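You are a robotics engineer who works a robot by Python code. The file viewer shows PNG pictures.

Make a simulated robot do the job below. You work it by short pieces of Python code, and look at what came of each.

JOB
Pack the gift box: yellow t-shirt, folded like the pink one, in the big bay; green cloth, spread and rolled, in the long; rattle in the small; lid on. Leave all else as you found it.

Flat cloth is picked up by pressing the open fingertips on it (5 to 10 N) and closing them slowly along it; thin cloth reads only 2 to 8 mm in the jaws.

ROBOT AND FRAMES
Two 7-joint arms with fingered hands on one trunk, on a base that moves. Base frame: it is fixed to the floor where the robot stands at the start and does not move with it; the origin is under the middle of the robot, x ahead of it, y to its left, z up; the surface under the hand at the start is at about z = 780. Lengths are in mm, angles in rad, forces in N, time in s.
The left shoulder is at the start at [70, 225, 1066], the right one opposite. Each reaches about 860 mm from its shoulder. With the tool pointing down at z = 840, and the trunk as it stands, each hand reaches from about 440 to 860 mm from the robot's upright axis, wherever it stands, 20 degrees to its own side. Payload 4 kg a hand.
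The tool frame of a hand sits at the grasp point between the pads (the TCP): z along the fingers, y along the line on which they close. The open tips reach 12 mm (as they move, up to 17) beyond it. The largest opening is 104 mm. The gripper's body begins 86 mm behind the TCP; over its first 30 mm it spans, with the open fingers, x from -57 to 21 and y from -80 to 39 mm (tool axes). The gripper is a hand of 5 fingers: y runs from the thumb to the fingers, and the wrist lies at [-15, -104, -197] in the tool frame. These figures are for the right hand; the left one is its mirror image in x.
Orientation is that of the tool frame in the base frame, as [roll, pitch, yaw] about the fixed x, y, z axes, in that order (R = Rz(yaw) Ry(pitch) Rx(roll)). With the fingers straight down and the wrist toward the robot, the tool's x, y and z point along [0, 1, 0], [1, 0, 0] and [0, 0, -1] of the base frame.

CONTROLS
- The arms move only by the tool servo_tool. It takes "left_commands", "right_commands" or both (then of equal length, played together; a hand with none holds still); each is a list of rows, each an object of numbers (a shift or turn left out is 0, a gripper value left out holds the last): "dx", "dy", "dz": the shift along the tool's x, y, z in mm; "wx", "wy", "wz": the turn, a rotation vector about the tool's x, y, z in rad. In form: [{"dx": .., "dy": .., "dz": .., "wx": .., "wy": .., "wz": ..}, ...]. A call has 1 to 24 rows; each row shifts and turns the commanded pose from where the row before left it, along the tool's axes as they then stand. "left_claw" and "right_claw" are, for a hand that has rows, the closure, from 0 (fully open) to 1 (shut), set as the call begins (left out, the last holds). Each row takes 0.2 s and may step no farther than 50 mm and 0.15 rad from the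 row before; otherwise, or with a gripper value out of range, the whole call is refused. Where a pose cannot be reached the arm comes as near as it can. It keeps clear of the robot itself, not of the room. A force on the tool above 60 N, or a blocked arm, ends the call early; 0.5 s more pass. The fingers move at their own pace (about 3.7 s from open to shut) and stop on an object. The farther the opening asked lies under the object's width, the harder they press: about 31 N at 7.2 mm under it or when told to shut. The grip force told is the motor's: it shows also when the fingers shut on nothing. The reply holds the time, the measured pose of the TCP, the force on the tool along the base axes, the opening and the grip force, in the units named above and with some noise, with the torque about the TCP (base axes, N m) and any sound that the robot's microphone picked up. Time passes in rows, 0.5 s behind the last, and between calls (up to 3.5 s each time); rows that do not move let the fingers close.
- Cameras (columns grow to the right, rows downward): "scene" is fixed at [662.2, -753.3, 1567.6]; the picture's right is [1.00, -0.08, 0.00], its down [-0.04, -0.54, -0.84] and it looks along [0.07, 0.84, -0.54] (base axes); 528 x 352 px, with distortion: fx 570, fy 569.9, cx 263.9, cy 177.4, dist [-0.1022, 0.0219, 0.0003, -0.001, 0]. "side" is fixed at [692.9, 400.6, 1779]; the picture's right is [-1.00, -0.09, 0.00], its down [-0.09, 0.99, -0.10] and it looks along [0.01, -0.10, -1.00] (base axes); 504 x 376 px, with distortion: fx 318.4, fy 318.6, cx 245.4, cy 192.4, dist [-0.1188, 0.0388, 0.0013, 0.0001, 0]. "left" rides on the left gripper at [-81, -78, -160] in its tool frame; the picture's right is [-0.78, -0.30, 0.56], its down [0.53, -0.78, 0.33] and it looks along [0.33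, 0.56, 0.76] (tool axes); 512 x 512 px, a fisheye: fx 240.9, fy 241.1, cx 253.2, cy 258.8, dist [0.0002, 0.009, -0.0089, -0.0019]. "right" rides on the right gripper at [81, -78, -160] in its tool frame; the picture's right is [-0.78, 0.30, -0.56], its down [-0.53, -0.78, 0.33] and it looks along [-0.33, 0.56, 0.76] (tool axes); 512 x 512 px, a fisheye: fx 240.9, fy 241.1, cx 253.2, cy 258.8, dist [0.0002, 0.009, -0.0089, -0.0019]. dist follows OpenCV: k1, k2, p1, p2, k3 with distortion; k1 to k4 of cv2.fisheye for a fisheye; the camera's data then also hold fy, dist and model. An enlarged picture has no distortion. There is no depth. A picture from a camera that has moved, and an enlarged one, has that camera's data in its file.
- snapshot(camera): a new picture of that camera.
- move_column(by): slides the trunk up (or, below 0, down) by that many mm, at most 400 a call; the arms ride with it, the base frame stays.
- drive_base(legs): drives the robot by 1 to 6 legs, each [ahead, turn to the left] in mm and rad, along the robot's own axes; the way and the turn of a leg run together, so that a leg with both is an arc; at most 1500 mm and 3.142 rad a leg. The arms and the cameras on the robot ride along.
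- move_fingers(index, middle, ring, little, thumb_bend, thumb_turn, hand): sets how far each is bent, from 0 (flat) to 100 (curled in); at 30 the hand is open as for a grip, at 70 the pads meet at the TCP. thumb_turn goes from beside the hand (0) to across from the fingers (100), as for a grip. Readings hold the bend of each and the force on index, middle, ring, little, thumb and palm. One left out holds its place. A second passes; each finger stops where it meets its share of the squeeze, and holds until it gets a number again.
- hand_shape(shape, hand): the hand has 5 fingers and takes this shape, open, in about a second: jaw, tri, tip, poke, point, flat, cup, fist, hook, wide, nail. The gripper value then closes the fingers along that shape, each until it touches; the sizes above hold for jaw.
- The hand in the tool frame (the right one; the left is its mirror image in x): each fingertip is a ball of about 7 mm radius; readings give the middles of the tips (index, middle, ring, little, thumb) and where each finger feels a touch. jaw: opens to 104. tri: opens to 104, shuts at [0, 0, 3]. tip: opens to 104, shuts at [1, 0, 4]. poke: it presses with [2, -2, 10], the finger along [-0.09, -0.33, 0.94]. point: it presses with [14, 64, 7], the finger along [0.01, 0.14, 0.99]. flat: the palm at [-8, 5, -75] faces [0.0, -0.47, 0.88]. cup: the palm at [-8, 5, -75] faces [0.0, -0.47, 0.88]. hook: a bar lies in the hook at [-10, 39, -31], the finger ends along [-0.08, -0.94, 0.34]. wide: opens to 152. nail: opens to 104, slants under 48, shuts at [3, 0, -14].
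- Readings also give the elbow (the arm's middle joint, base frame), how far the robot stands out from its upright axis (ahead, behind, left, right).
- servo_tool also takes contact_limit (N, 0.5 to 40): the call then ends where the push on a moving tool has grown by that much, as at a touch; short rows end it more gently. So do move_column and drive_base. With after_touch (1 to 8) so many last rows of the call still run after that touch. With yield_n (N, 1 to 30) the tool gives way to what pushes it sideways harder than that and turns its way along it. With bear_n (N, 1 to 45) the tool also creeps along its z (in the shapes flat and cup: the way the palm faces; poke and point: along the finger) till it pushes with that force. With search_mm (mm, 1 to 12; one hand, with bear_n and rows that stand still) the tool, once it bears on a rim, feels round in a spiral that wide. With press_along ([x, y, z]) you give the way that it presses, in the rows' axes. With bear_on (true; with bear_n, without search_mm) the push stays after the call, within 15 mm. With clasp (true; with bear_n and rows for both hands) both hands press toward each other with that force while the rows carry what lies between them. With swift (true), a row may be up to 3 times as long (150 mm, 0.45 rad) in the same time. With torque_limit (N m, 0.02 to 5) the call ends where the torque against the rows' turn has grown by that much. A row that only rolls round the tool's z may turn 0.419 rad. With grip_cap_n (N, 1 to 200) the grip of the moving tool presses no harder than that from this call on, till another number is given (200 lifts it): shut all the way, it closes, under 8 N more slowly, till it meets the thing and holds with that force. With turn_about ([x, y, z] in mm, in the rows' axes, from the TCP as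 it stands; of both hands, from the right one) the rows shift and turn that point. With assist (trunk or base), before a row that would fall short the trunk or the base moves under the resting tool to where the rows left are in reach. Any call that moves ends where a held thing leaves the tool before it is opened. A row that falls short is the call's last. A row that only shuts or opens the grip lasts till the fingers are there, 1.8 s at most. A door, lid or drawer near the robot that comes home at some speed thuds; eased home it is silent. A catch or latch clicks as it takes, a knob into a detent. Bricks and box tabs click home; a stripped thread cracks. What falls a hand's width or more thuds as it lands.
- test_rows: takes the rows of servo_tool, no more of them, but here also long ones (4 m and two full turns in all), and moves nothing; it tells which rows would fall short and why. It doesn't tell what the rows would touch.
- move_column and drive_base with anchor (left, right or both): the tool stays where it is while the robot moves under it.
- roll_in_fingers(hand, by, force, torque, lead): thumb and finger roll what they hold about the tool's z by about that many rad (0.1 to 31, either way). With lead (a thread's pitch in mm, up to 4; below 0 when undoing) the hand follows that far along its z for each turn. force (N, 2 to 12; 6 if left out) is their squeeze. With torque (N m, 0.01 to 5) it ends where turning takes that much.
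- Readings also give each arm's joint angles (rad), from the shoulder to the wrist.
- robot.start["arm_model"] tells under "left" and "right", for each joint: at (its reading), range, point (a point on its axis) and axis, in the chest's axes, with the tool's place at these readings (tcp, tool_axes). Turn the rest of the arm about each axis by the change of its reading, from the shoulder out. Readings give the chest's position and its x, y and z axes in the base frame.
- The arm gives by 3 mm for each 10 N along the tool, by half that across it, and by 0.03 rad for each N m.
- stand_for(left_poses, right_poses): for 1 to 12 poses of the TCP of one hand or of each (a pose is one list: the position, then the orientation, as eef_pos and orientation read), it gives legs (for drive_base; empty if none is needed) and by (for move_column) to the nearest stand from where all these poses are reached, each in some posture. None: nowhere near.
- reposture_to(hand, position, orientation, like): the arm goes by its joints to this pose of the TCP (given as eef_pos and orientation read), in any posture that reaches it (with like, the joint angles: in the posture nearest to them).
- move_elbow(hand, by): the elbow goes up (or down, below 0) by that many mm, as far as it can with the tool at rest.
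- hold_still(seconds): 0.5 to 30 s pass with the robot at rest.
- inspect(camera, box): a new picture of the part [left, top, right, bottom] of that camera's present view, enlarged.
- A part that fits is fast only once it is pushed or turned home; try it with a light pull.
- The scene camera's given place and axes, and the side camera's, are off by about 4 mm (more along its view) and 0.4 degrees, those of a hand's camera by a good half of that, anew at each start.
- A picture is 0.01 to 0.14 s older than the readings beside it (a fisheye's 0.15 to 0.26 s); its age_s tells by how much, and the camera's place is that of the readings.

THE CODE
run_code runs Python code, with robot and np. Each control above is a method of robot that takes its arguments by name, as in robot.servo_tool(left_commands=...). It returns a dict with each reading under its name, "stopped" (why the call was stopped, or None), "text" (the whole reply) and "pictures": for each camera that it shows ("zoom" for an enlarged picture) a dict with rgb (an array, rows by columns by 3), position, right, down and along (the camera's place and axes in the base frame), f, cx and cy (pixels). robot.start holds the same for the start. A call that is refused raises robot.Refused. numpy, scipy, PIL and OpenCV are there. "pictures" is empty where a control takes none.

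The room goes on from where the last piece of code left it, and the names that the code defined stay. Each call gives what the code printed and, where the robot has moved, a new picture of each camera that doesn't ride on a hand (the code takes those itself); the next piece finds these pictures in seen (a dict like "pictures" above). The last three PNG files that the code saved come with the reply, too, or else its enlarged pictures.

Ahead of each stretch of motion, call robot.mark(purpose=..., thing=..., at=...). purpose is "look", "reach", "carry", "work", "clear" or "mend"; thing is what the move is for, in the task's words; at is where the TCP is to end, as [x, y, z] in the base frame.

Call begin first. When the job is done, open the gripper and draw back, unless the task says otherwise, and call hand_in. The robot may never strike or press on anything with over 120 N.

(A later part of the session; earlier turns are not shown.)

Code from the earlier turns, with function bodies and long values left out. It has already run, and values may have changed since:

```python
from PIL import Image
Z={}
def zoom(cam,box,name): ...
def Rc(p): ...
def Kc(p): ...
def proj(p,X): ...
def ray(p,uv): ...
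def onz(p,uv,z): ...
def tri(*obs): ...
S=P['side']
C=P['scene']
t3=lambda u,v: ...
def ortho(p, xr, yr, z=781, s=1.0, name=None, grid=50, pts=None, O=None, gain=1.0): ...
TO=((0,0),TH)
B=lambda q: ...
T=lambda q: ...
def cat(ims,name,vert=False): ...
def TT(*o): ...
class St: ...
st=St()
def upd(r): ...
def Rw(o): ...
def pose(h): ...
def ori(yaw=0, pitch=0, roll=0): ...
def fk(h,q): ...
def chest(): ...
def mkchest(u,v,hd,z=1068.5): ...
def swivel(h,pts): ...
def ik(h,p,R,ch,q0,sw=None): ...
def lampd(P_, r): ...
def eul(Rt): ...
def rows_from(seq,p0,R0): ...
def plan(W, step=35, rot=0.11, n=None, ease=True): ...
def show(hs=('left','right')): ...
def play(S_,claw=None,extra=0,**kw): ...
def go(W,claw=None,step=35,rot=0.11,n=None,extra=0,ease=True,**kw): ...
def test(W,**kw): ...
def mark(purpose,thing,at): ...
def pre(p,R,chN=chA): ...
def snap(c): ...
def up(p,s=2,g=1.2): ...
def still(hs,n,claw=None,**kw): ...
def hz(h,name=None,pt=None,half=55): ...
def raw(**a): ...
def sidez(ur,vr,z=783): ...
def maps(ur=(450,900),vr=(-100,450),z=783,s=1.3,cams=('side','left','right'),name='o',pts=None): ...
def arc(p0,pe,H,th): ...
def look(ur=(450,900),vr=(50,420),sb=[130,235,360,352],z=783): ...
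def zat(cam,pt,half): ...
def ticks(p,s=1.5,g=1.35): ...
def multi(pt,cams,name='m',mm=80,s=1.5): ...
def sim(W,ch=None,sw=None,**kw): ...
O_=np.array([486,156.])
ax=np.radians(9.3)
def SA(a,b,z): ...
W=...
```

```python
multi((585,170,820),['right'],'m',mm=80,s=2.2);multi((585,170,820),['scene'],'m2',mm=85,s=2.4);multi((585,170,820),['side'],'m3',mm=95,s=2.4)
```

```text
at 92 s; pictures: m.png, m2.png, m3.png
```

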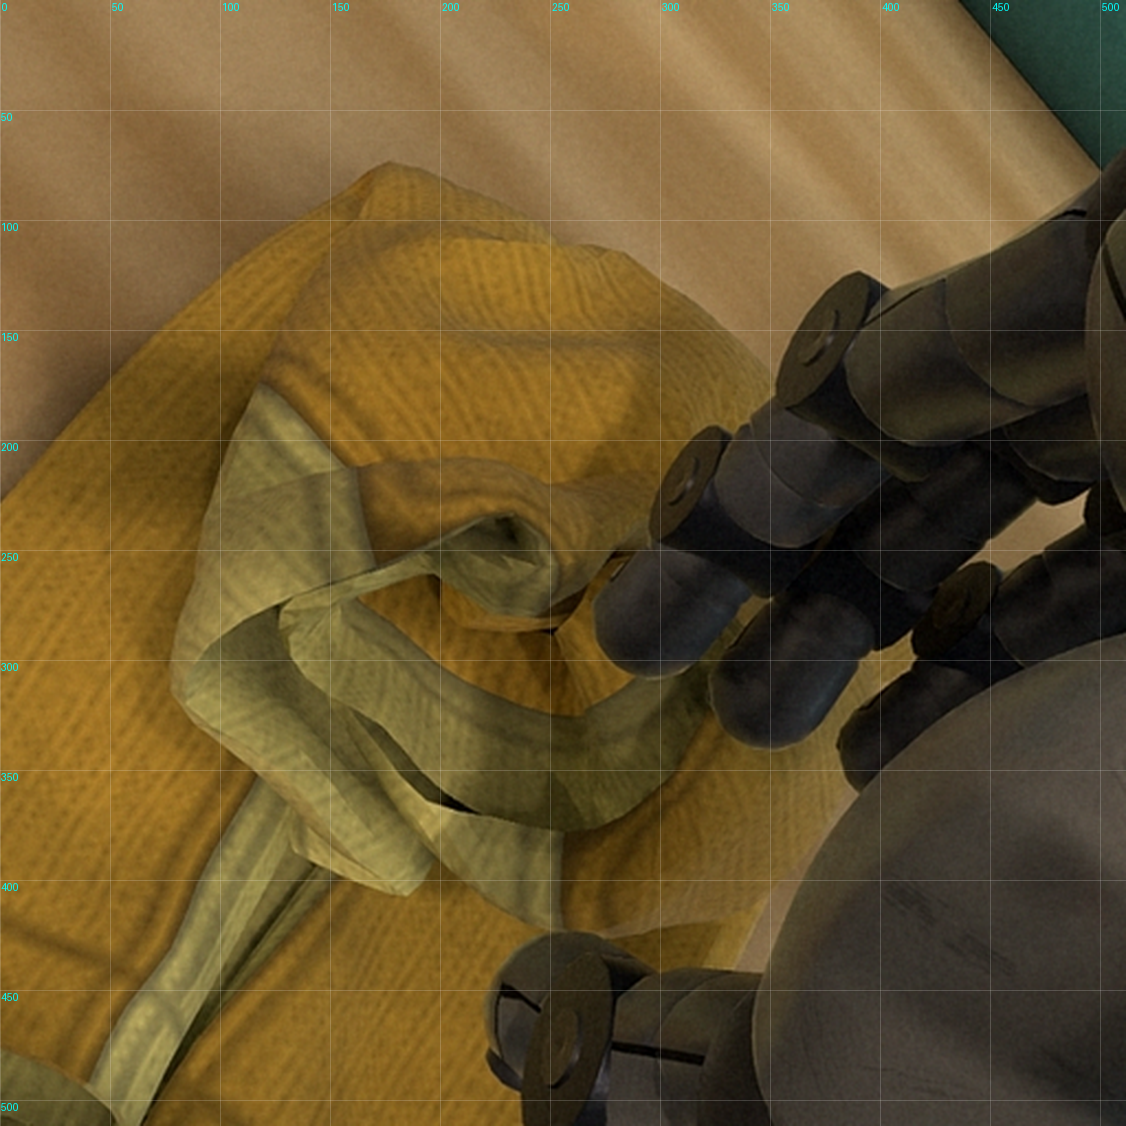

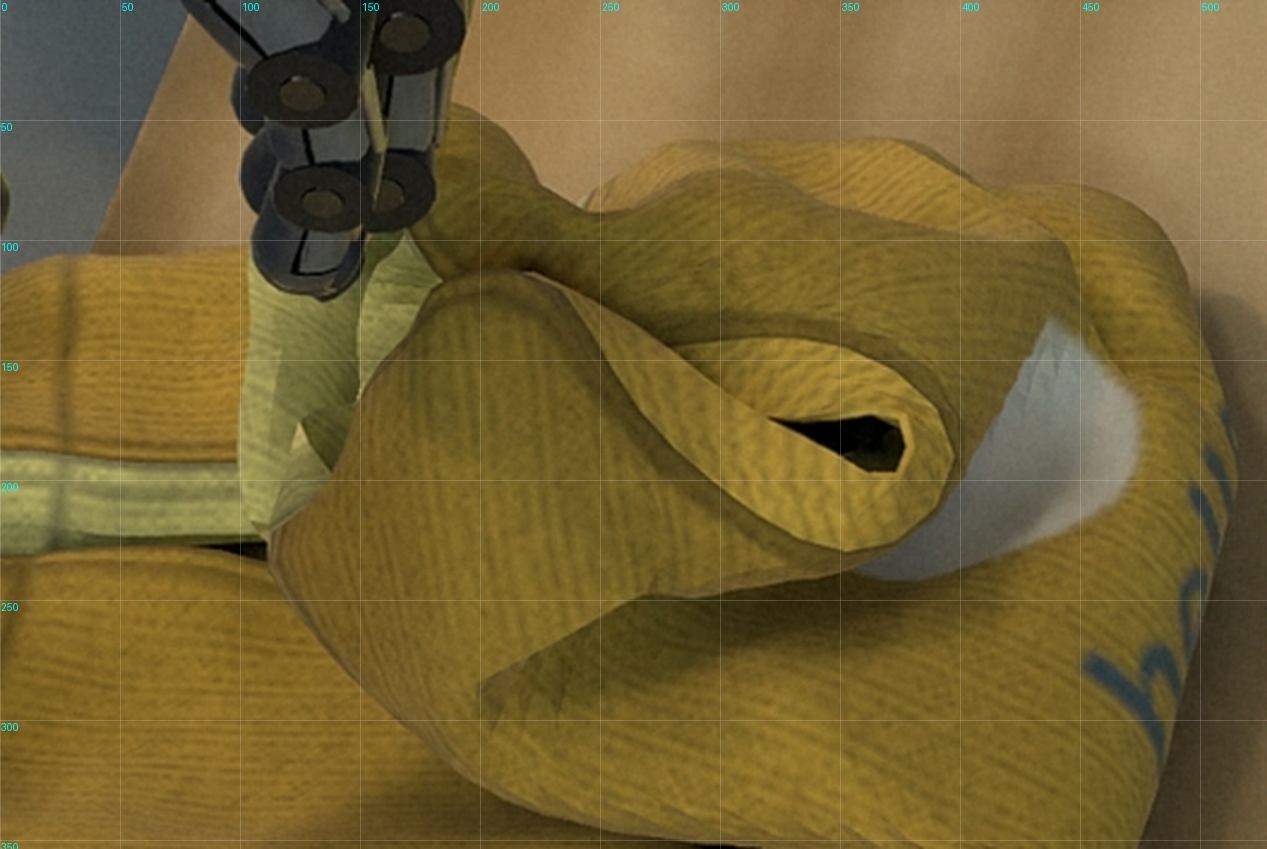

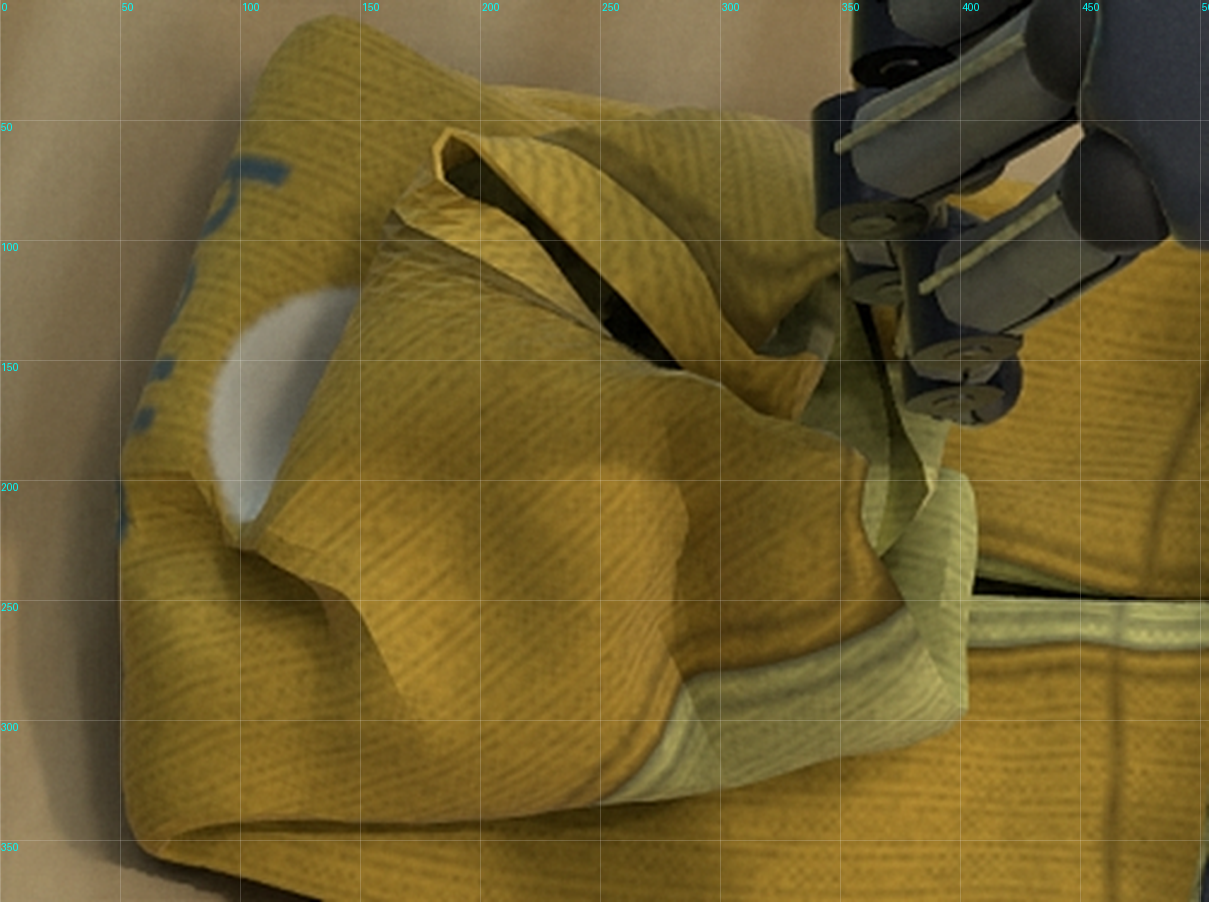

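```python
r_,c_,s_=Z['right'],Z['scene'],Z['side']
# calibrate the scene camera offset on known points (fingertips)
def tips(h):
    p,R=pose(h);return np.array([p+R@np.array(t) for t in st.r[h+'_fingertips']])
tp=tips('right');print(tp)
print('scene',proj(c_,[B(x) for x in tp]).round(0).tolist());print('side',proj(s_,[B(x) for x in tp]).round(0).tolist());print('right',proj(r_,[B(x) for x in tp]).round(0).tolist())
def epi(a,uv,others,zs=(800,815,830,845,860)):
    for z in zs:
        X=onz(a,uv,z);print('  ',T(X).round(0),[proj(o,X)[0].round(0).tolist() for o in others])
print('neck bottom');epi(s_,(187,55),[c_,r_])
print('R collar corner');epi(s_,(340,148),[c_,r_])
print('R collar corner2');epi(s_,(315,147),[c_,r_])
print('L curl');epi(s_,(352,183),[c_,r_])
print('L seam');epi(s_,(376,252),[c_,r_])
print('sleeve nose');epi(s_,(403,297),[c_,r_])
print('L chest');epi(s_,(287,210),[c_,r_])
```

```text
[[539.6 164.  874.4]
 [545.8 148.5 873.9]
 [551.2 131.9 877.6]
 [555.8 119.3 891.1]
 [501.4 143.7 867.6]]
scene [[109.0, 51.0], [116.0, 88.0], [118.0, 117.0], [119.0, 113.0], [-27.0, 101.0]]
side [[399.0, 148.0], [395.0, 102.0], [395.0, 50.0], [399.0, -3.0], [516.0, 132.0]]
right [[307.0, 278.0], [356.0, 310.0], [415.0, 340.0], [488.0, 347.0], [267.0, 451.0]]
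neck bottom
   [622. 122. 800.] [[356.0, 346.0], [366.0, 312.0]]
   [622. 129. 815.] [[357.0, 296.0], [379.0, 286.0]]
   [622. 135. 830.] [[357.0, 245.0], [394.0, 258.0]]
   [621. 141. 845.] [[357.0, 195.0], [410.0, 229.0]]
   [621. 148. 860.] [[358.0, 144.0], [427.0, 197.0]]
R collar corner
   [557. 140. 800.] [[163.0, 285.0], [247.0, 388.0]]
   [557. 146. 815.] [[165.0, 237.0], [261.0, 360.0]]
   [558. 152. 830.] [[168.0, 188.0], [275.0, 329.0]]
   [558. 158. 845.] [[171.0, 140.0], [291.0, 295.0]]
   [559. 165. 860.] [[174.0, 91.0], [308.0, 258.0]]
R collar corner2
   [566. 142. 800.] [[193.0, 282.0], [257.0, 366.0]]
   [566. 149. 815.] [[195.0, 234.0], [270.0, 337.0]]
   [567. 155. 830.] [[198.0, 186.0], [284.0, 306.0]]
   [567. 161. 845.] [[200.0, 137.0], [300.0, 273.0]]
   [567. 167. 860.] [[202.0, 88.0], [317.0, 236.0]]
L curl
   [548. 152. 800.] [[147.0, 256.0], [210.0, 379.0]]
   [549. 158. 815.] [[149.0, 209.0], [223.0, 349.0]]
   [550. 164. 830.] [[152.0, 161.0], [236.0, 316.0]]
   [550. 170. 845.] [[155.0, 113.0], [252.0, 281.0]]
   [551. 176. 860.] [[158.0, 65.0], [268.0, 243.0]]
L seam
   [532. 175. 800.] [[115.0, 201.0], [129.0, 358.0]]
   [533. 180. 815.] [[119.0, 156.0], [141.0, 326.0]]
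   [534. 186. 830.] [[122.0, 109.0], [154.0, 291.0]]
   [535. 192. 845.] [[125.0, 63.0], [167.0, 253.0]]
   [536. 197. 860.] [[129.0, 16.0], [182.0, 211.0]]
sleeve nose
   [518. 189. 800.] [[83.0, 168.0], [66.0, 355.0]]
   [519. 194. 815.] [[87.0, 124.0], [76.0, 321.0]]
   [520. 199. 830.] [[90.0, 78.0], [88.0, 284.0]]
   [521. 205. 845.] [[94.0, 33.0], [100.0, 244.0]]
   [522. 210. 860.] [[98.0, -13.0], [114.0, 199.0]]
L chest
   [569. 169. 800.] [[222.0, 224.0], [210.0, 302.0]]
   [569. 175. 815.] [[224.0, 177.0], [222.0, 272.0]]
   [570. 181. 830.] [[226.0, 130.0], [235.0, 240.0]]
   [570. 186. 845.] [[228.0, 83.0], [249.0, 204.0]]
   [570. 192. 860.] [[230.0, 36.0], [265.0, 166.0]]
at 92 s; pictures: none, as the robot has not moved
```

```python
mark('mend','yellow t-shirt',(549,182,852))
r=upd(robot.hand_shape(shape='tip',hand='left'));print(r['left_fingertips'],r['left_bend'],r['left_gripper_width'])
W={'left':[((740,400,868),ori(-25,0)),((620,270,895),ori(-65,5)),((548,190,892),ori(-80,8))],
   'right':[((520,120,880),ori(25,6)),((530,30,880),ori(45,3)),((540,-20,875),ori(55,0))]}
sim(W);sim(W,sw=55);test(W)
```

```text
[[-1.5, 53.1, 3.6], [9.0, -4.8, -44.3], [25.6, -6.7, -53.7], [36.3, -8.9, -56.4], [0.3, -58.6, 2.5]] [33.0, 91.0, 94.0, 93.0, 35.0, 98.0] 93.8
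left maxerr 0.0 sw 48..49 lamp min 30 elbow zmin 883 q [0.52, 0.85, -0.21, 2.22, 1.65, -1.56, -0.45]
right maxerr 0.0 sw 85..85 lamp min 296 elbow zmin 1039 q [1.49, 0.77, -1.46, 2.36, 1.17, -1.14, 0.71]
left maxerr 0.0 sw 55..55 lamp min 17 elbow zmin 911 q [0.57, 0.95, -0.31, 2.22, 1.7, -1.44, -0.46]
right maxerr 0.0 sw 55..56 lamp min 296 elbow zmin 903 q [0.93, 0.57, -0.86, 2.36, 1.04, -1.59, 0.48]
13 rows: every row is in reach
left fingertips at the last pose, as now bent (base frame): [[574.0, 15.0, 899.0], [585.0, 82.0, 939.0], [601.0, 86.0, 946.0], [613.0, 89.0, 953.0], [577.0, 131.0, 884.0]]
right fingertips at the last pose, as now bent (base frame): [[536.0, -112.0, 871.0], [548.0, -124.0, 871.0], [559.0, -136.0, 874.0], [570.0, -145.0, 888.0], [508.0, -146.0, 871.0]]
at 94 s; pictures: scene, side
```

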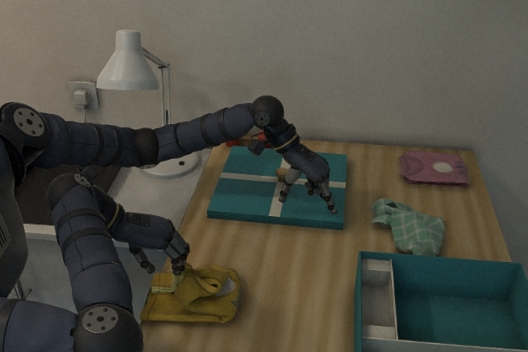

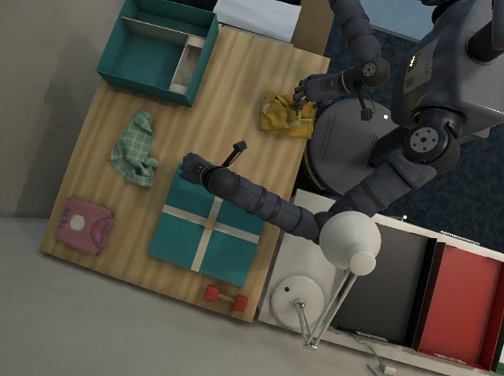

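```python
W={'left':[((730,345,842),ori(-22,0)),((625,262,880),ori(-55,5)),((546,188,892),ori(-80,8))],
   'right':[((520,110,880),ori(28,6)),((530,25,880),ori(45,3)),((540,-15,875),ori(55,0))]}
def clear(W,sw,h='left',**kw):
    S_=plan(W,**kw);q=np.array(st.r[h+'_joint angles']);o=[]
    for p,R in S_[h]:
        q,e,pts,s=ik(h,p,R,chest(),q,sw);o.append(lampd(np.vstack([pts[[1,3,5]],p]),55))
    return min(o)
c1,c2=clear(W,48),clear(W,55);print(c1,c2)
if c1>44:
    go(W,claw={'left':0.72});show();print(st.r['left_fingertips'])
    multi((560,170,840),['left','right'],'m',mm=75);multi((560,170,840),['scene','side'],'m2',mm=85)
```

```text
41.70139425127182 26.286326282550036
at 94 s; pictures: none, as the robot has not moved
```

```python
def prof(W,sw,h='left',**kw):
    S_=plan(W,**kw);q=np.array(st.r[h+'_joint angles'])
    for p,R in S_[h]:
        q,e,pts,s=ik(h,p,R,chest(),q,sw);print(p,'elbow',pts[3],'wrist',pts[5],'ua %.0f fa %.0f'%(lampd(pts[[1,3]],55),lampd(pts[[3,5]],55)))
prof(W,48)
```

```text
[760.1 397.7 841.3] elbow [385.  487.5 909.5] wrist [ 664.2  443.  1038.2] ua 50 fa 67
[748.3 373.6 841.5] elbow [381.8 485.5 903.2] wrist [ 654.2  422.1 1038.6] ua 54 fa 69
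[734.6 351.  841.9] elbow [378.2 483.8 897.5] wrist [ 642.7  403.  1039.1] ua 58 fa 71
[718.9 332.7 843.4] elbow [371.8 484.5 892.9] wrist [ 630.   393.  1039.6] ua 61 fa 70
[701.4 317.  848.7] elbow [364.8 486.7 890.5] wrist [ 616.6  387.7 1043.3] ua 62 fa 66
[682.5 303.  856.9] elbow [358.5 489.7 889.9] wrist [ 603.1  384.1 1049.7] ua 62 fa 60
[662.9 289.8 866.1] elbow [353.  492.7 890.3] wrist [ 590.1  380.8 1057.1] ua 62 fa 52
[643.2 276.3 874.5] elbow [348.8 495.  890.6] wrist [ 578.   376.4 1063.6] ua 62 fa 46
[624.2 261.4 880.2] elbow [346.  495.8 889.9] wrist [ 567.5  369.6 1067.5] ua 63 fa 42
[606.1 245.4 883.8] elbow [345.7 495.2 888.8] wrist [ 559.7  360.9 1069.7] ua 63 fa 42
[589.  229.6 886.9] elbow [347.  493.8 887.7] wrist [ 552.9  351.  1071.3] ua 64 fa 42
[573.  214.5 889.3] elbow [349.5 491.8 886.5] wrist [ 547.1  340.4 1072.4] ua 65 fa 44
[558.6 200.5 891. ] elbow [352.8 489.3 885.2] wrist [ 542.2  329.7 1072.8] ua 66 fa 47
[546. 188. 892.] elbow [356.5 486.5 884. ] wrist [ 538.1  319.5 1072.8] ua 66 fa 50
at 94 s; pictures: none, as the robot has not moved
```

```python
upd(robot.move_elbow(hand='left',by=-30))
W={'left':[((730,345,845),ori(-22,0)),((625,262,880),ori(-55,5)),((546,188,890),ori(-80,8))],
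   'right':[((520,110,880),ori(28,6)),((530,25,880),ori(45,3)),((540,-15,875),ori(55,0))]}
go(W,claw={'left':0.72});show();print(st.r['left_fingertips'])
multi((560,170,840),['left','right'],'m',mm=75);multi((560,170,840),['scene','side'],'m2',mm=85)
```

```text
| left joints allow a turn about the tool's z of: [2.967, -0.698]
  | right joints allow a turn about the tool's z of: [2.094, -3.665]
left p [545.9 187.3 891.3] y [0.18, -0.98, 0.13] z [0.02, -0.13, -0.99] F [1.6 1.7 0.1] w 29.9 g 0.0 ff [0.0, 0.0, 0.0, 0.1, 0.1, 0.0] 
    elbow [361.6 461.5 858. ] sw 41 q [0.49, 0.74, -0.14, 2.23, 1.59, -1.66, -0.43] lamp 68
right p [539.7 -15.4 875.5] y [0.57, 0.82, 0.0] z [-0.0, 0.0, -1.0] F [-0.6  0.4  0.7] w 26.7 g 0.1 ff [0.0, 0.1, 0.0, 0.1, 0.1, 0.1] 
    elbow [ 482.1 -420.6 1050. ] sw 86 q [1.5, 0.76, -1.48, 2.36, 1.16, -1.12, 0.72] lamp 503
t 100.7 stopped None chest [ 158.8   16.6 1068.8] hd -0.0
[[0.6, 21.9, 3.5], [8.9, -2.9, -47.1], [25.4, -6.9, -54.9], [36.4, -7.7, -62.4], [-0.3, -23.4, 2.7]]
at 101 s; pictures: scene, side, m.png, m2.png
```

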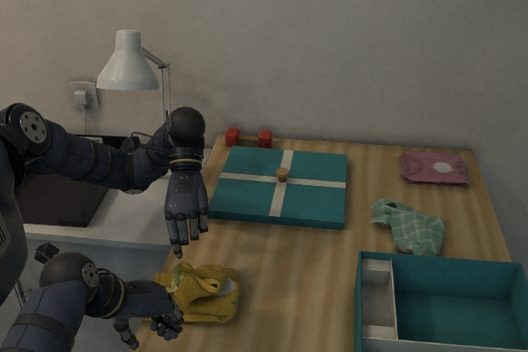

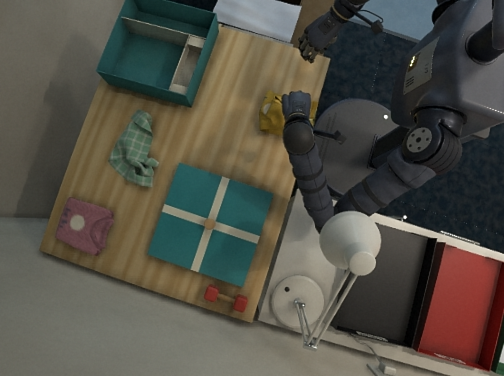

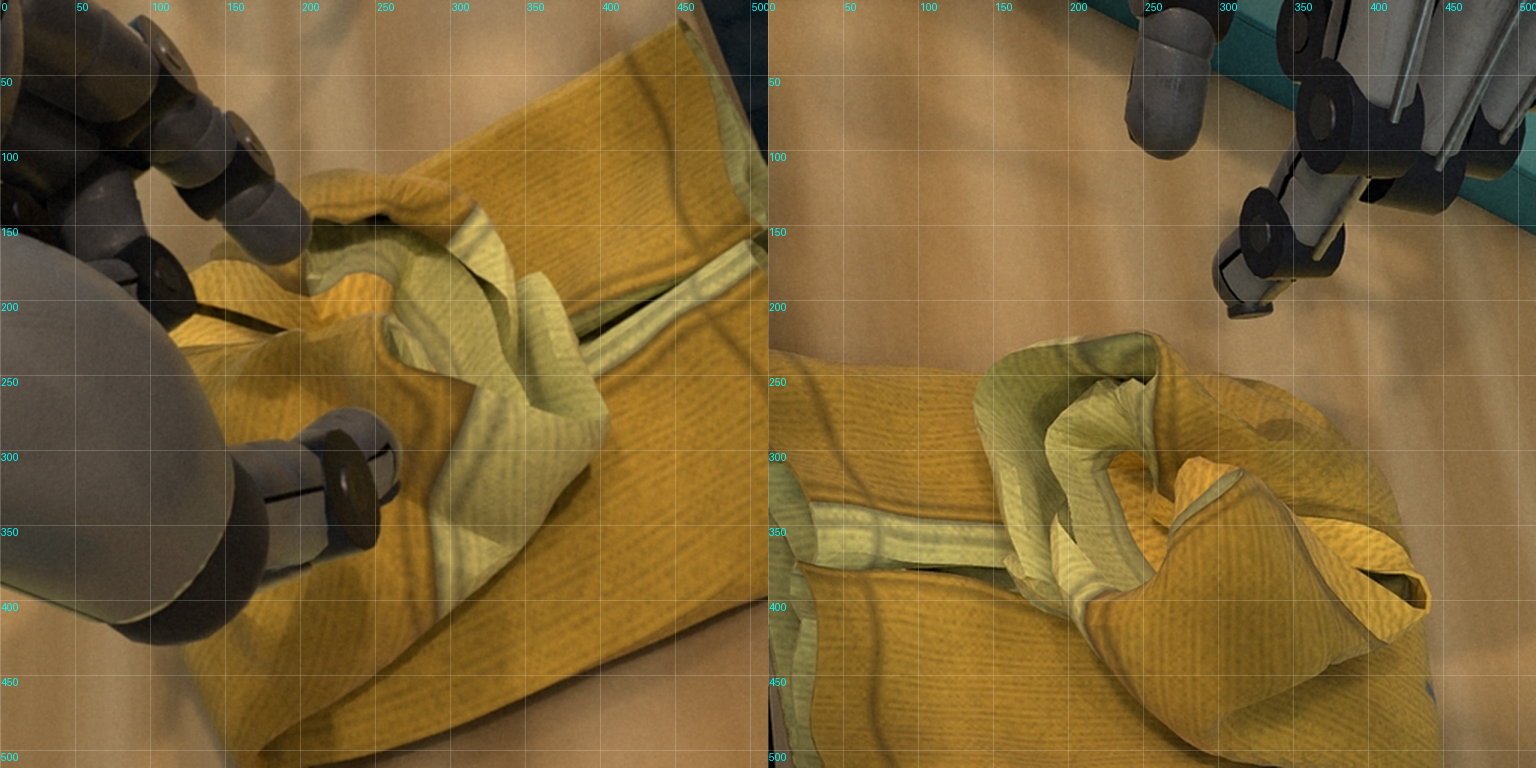

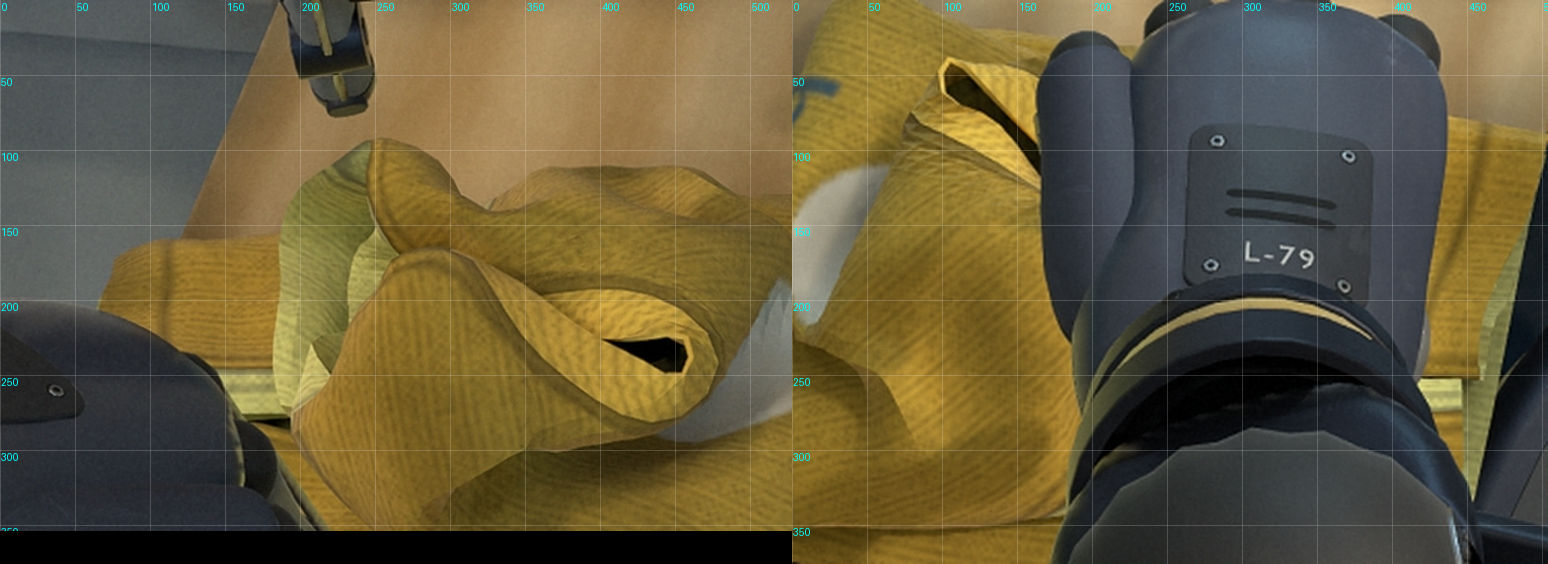

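```python
l_,r_,c_=Z['left'],Z['right'],Z['scene']
for n,uv in dict(Lseam=(318,256),Lmid=(275,248),Lcurl=(256,232),Ledge=(256,208),Rcollar=(250,181),Rsh=(207,150),Rsh2=(255,143),Rarm=(297,163),Lroof=(200,260),nose=(405,275)).items():
    print(n);epi(l_,uv,[r_,c_],zs=(820,830,840,850,860))
```

```text
Lseam
   [545. 177. 820.] [[218.0, 314.0], [233.0, 208.0]]
   [541. 181. 830.] [[216.0, 282.0], [221.0, 175.0]]
   [536. 185. 840.] [[212.0, 248.0], [208.0, 141.0]]
   [532. 190. 850.] [[209.0, 212.0], [196.0, 108.0]]
   [527. 194. 860.] [[205.0, 173.0], [183.0, 74.0]]
Lmid
   [560. 169. 820.] [[260.0, 341.0], [274.0, 228.0]]
   [555. 174. 830.] [[256.0, 310.0], [259.0, 194.0]]
   [550. 178. 840.] [[253.0, 276.0], [245.0, 159.0]]
   [545. 183. 850.] [[249.0, 240.0], [231.0, 125.0]]
   [540. 188. 860.] [[244.0, 201.0], [216.0, 90.0]]
Lcurl
   [567. 161. 820.] [[279.0, 363.0], [288.0, 248.0]]
   [561. 166. 830.] [[275.0, 331.0], [272.0, 212.0]]
   [556. 171. 840.] [[271.0, 297.0], [257.0, 177.0]]
   [551. 176. 850.] [[267.0, 261.0], [242.0, 141.0]]
   [545. 181. 860.] [[262.0, 222.0], [227.0, 105.0]]
Ledge
   [565. 152. 820.] [[279.0, 382.0], [277.0, 267.0]]
   [560. 158. 830.] [[275.0, 350.0], [262.0, 230.0]]
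   [555. 163. 840.] [[271.0, 315.0], [247.0, 194.0]]
   [549. 168. 850.] [[267.0, 278.0], [233.0, 157.0]]
   [544. 174. 860.] [[262.0, 239.0], [218.0, 120.0]]
Rcollar
   [566. 141. 820.] [[286.0, 408.0], [271.0, 293.0]]
   [561. 147. 830.] [[282.0, 376.0], [256.0, 254.0]]
   [555. 153. 840.] [[278.0, 340.0], [242.0, 216.0]]
   [550. 159. 850.] [[273.0, 303.0], [227.0, 178.0]]
   [545. 165. 860.] [[269.0, 262.0], [213.0, 140.0]]
Rsh
   [583. 121. 820.] [[336.0, 463.0], [309.0, 345.0]]
   [577. 127. 830.] [[331.0, 430.0], [292.0, 303.0]]
   [571. 134. 840.] [[326.0, 394.0], [276.0, 262.0]]
   [565. 141. 850.] [[321.0, 356.0], [259.0, 221.0]]
   [559. 148. 860.] [[315.0, 316.0], [243.0, 180.0]]
Rsh2
   [562. 126. 820.] [[281.0, 441.0], [245.0, 325.0]]
   [556. 133. 830.] [[278.0, 406.0], [232.0, 285.0]]
   [551. 140. 840.] [[273.0, 370.0], [218.0, 245.0]]
   [546. 146. 850.] [[269.0, 331.0], [205.0, 205.0]]
   [541. 153. 860.] [[264.0, 289.0], [191.0, 165.0]]
Rarm
   [546. 141. 820.] [[236.0, 398.0], [209.0, 286.0]]
   [542. 147. 830.] [[232.0, 364.0], [197.0, 248.0]]
   [537. 153. 840.] [[229.0, 327.0], [185.0, 211.0]]
   [533. 159. 850.] [[225.0, 288.0], [174.0, 173.0]]
   [528. 165. 860.] [[221.0, 247.0], [162.0, 135.0]]
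Lroof
   [591. 164. 820.] [[334.0, 370.0], [366.0, 248.0]]
   [585. 169. 830.] [[329.0, 340.0], [347.0, 213.0]]
   [578. 174. 840.] [[325.0, 308.0], [329.0, 177.0]]
   [572. 179. 850.] [[320.0, 273.0], [310.0, 141.0]]
   [565. 183. 860.] [[315.0, 236.0], [291.0, 105.0]]
nose
   [518. 191. 820.] [[140.0, 261.0], [164.0, 171.0]]
   [515. 195. 830.] [[139.0, 229.0], [155.0, 139.0]]
   [512. 199. 840.] [[137.0, 194.0], [146.0, 108.0]]
   [509. 202. 850.] [[134.0, 157.0], [136.0, 76.0]]
   [506. 206. 860.] [[132.0, 118.0], [127.0, 45.0]]
at 101 s; pictures: none, as the robot has not moved
```

```python
mark('mend','yellow t-shirt',(550,184,843))
go({'left':[((549,185,866),ori(-80,4)),((550,184,843),ori(-80,2))]},claw={'left':0.78},step=12)
a=hz('left',half=75)
still(['left'],6,claw={'left':1},grip_cap_n=10);show(['left']);print(st.r['left_fingertips'])
cat([a,hz('left',half=75)],'h');multi((560,170,840),['right','scene'],'m',mm=75)
```

```text
| left joints allow a turn about the tool's z of: [3.142, -0.873]
left p [550.5 184.  842.5] y [0.17, -0.98, 0.04] z [0.01, -0.04, -1.0] F [-0.3 -0.6  0.1] w 0.0 g 10.2 ff [0.0, 0.1, 0.0, 0.0, 0.1, 0.0] 
    elbow [354.  458.9 850. ] sw 44 q [0.45, 0.73, -0.25, 2.21, 1.45, -1.64, -0.49] lamp 90
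t 105.0 stopped None chest [ 158.8   16.6 1068.8] hd -0.0
[[-7.8, 3.3, 3.2], [8.9, -3.1, -57.6], [24.8, -5.0, -65.2], [36.9, -5.8, -69.7], [3.0, -6.7, 3.0]]
at 105 s; pictures: scene, side, h.png, m.png
```

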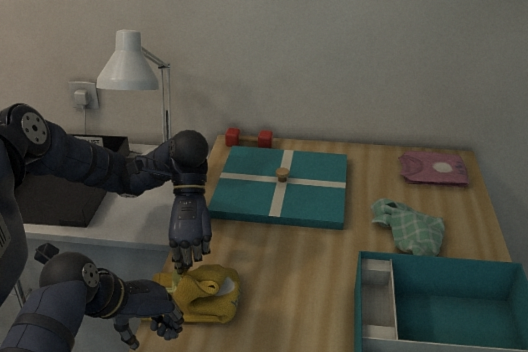

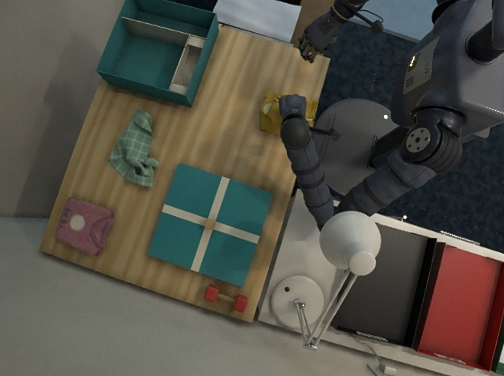

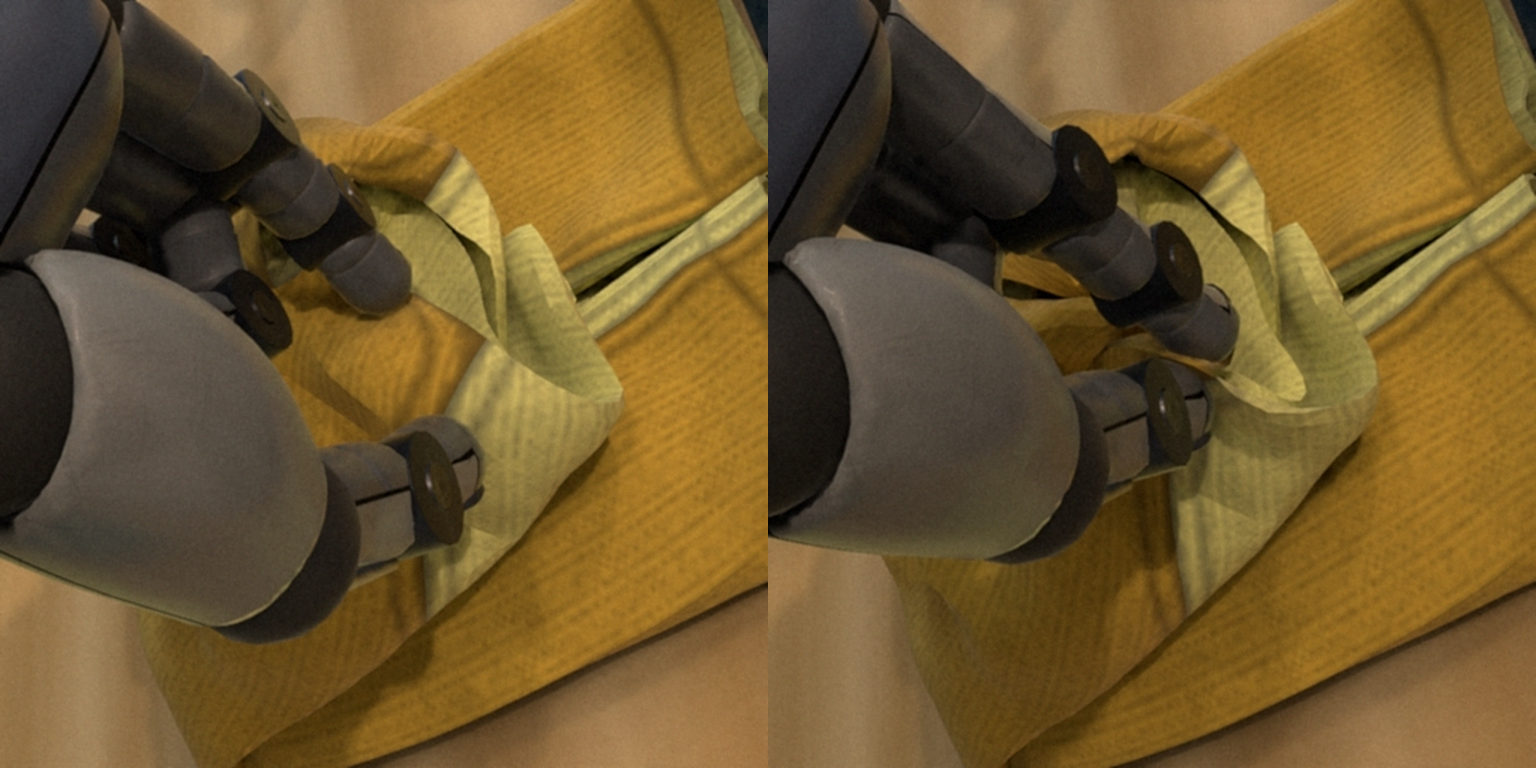

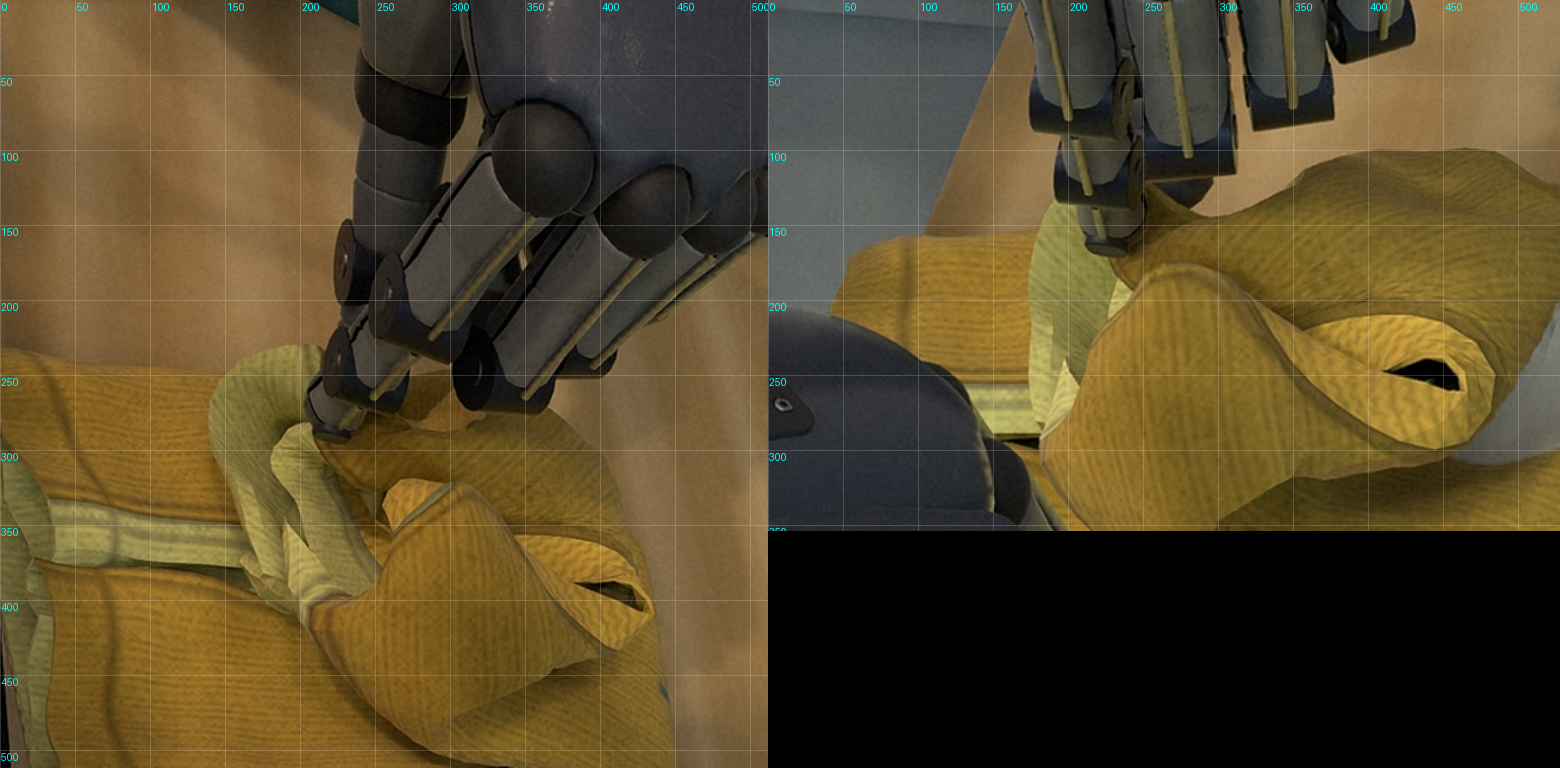

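```python
mark('mend','yellow t-shirt',(515,232,836))
go({'left':[((534,208,843),ori(-80,12)),((515,232,836),ori(-80,22))]},step=10);show(['left'])
multi((545,180,830),['left','right'],'m',mm=95);multi((560,170,830),['scene','side'],'m2',mm=110)
```

```text
| left joints allow a turn about the tool's z of: [2.793, -0.873]
  | the left forearm leant on something, up to 6 N
left p [514.5 232.3 836.3] y [0.17, -0.91, 0.37] z [0.06, -0.37, -0.93] F [1.  0.  1.1] w 0.0 g 9.9 ff [0.0, 0.0, 0.0, 0.0, 0.1, 0.0] 
    elbow [236.4 468.8 826. ] sw 44 q [-0.05, 0.74, 0.24, 2.2, 1.76, -1.5, -0.85] lamp 71
t 107.0 stopped None chest [ 158.9   16.7 1068.8] hd -0.0
at 107 s; pictures: scene, side, m.png, m2.png
```

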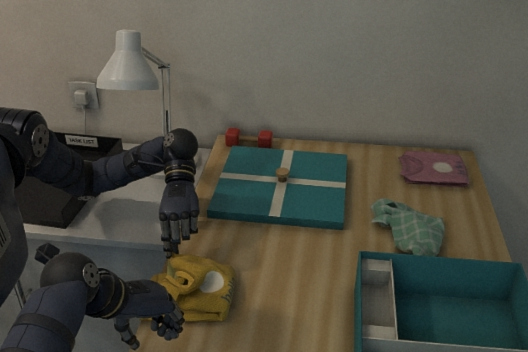

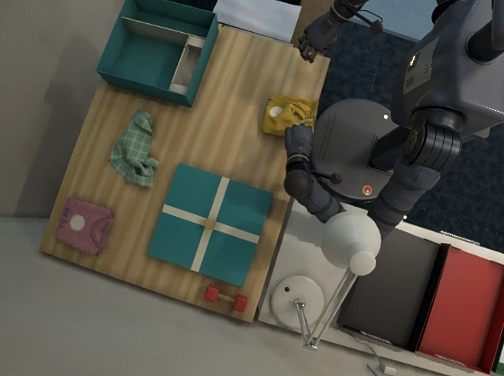

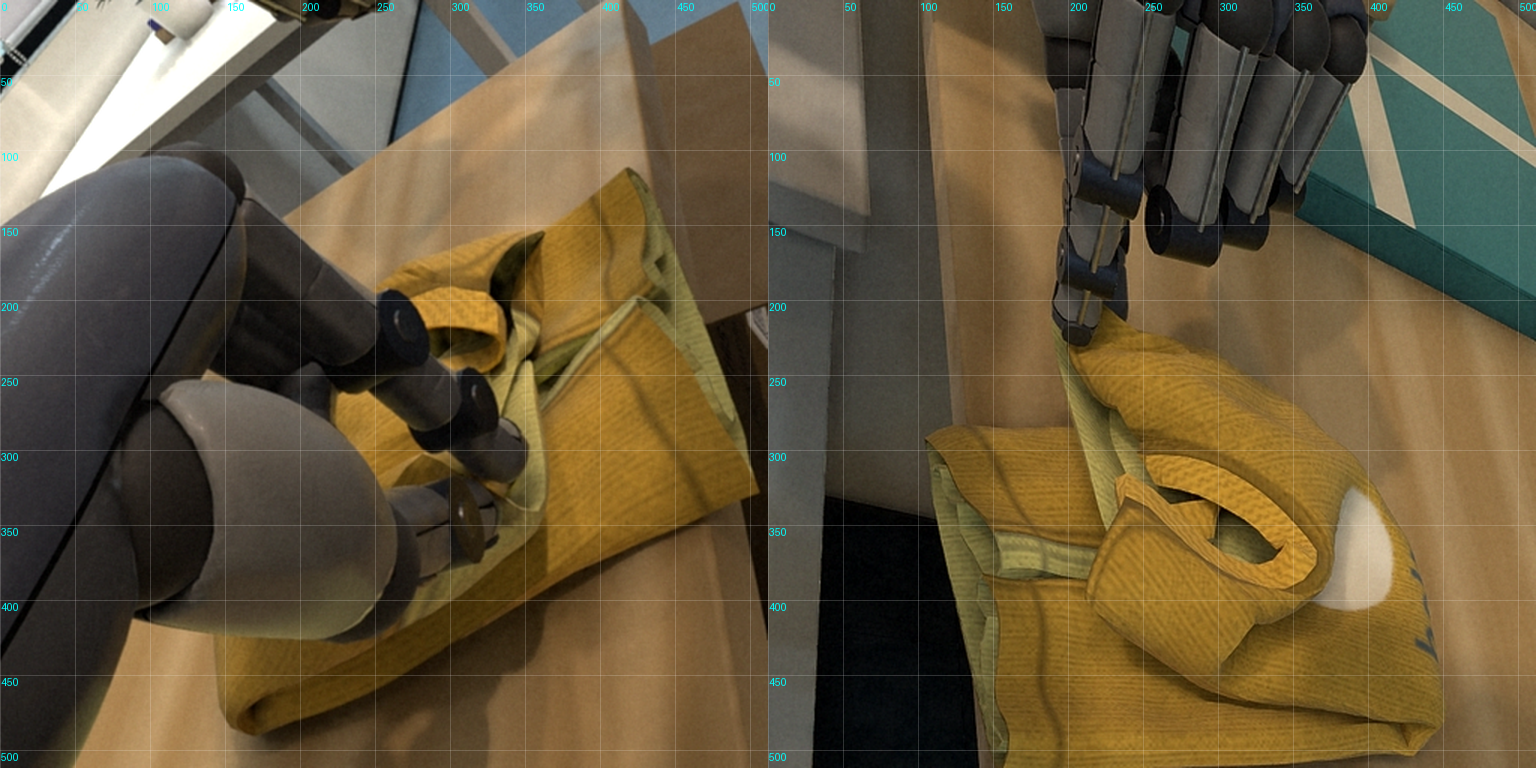

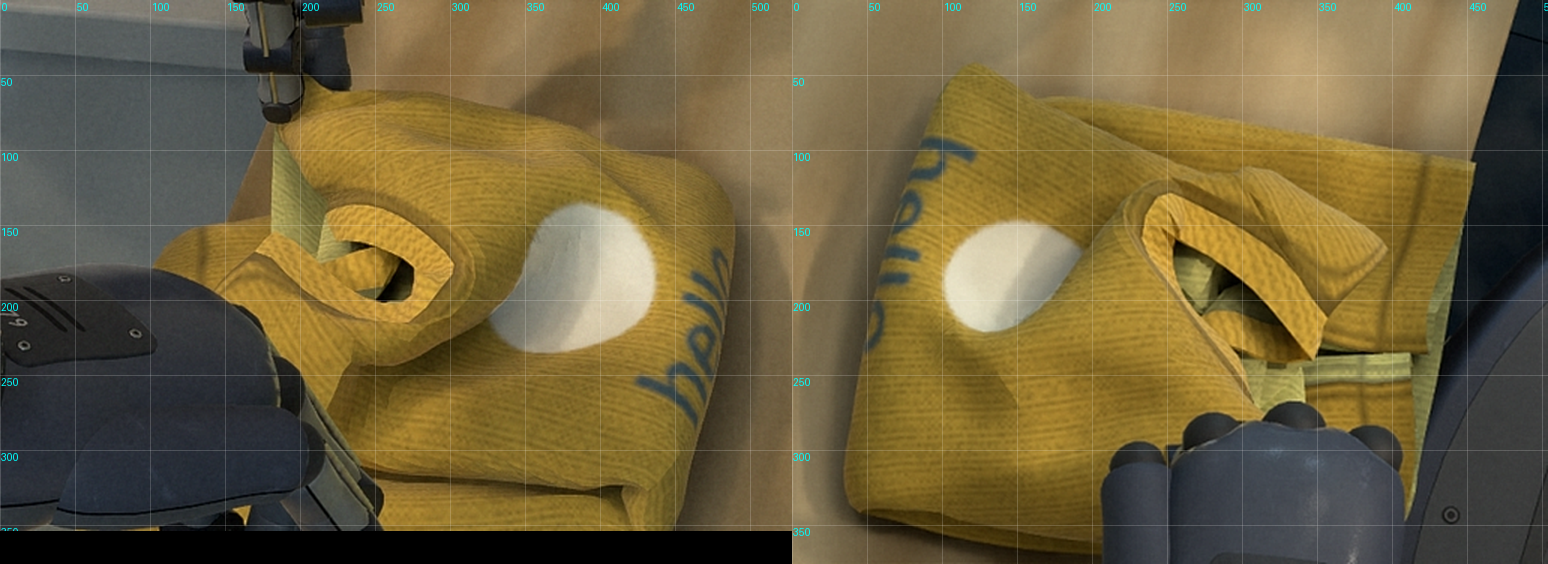

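```python
now=snap('side')
a=ortho(S,(-200,500),(300,900),z=790,s=1.3,O=TO,gain=1.6);b=ortho(now,(-200,500),(300,900),z=790,s=1.3,O=TO,gain=1.6)
cat([a,b],'o')
p=zoom('scene',[0,90,150,250],'sc');cat([up(p,1.6,1.5),Image.fromarray(np.clip(C['rgb'][90:250,0:150]*1.5,0,255).astype(np.uint8)).resize((525,560),Image.LANCZOS)],'sc')
```

```text
at 107 s; pictures: o.png, sc.png
```

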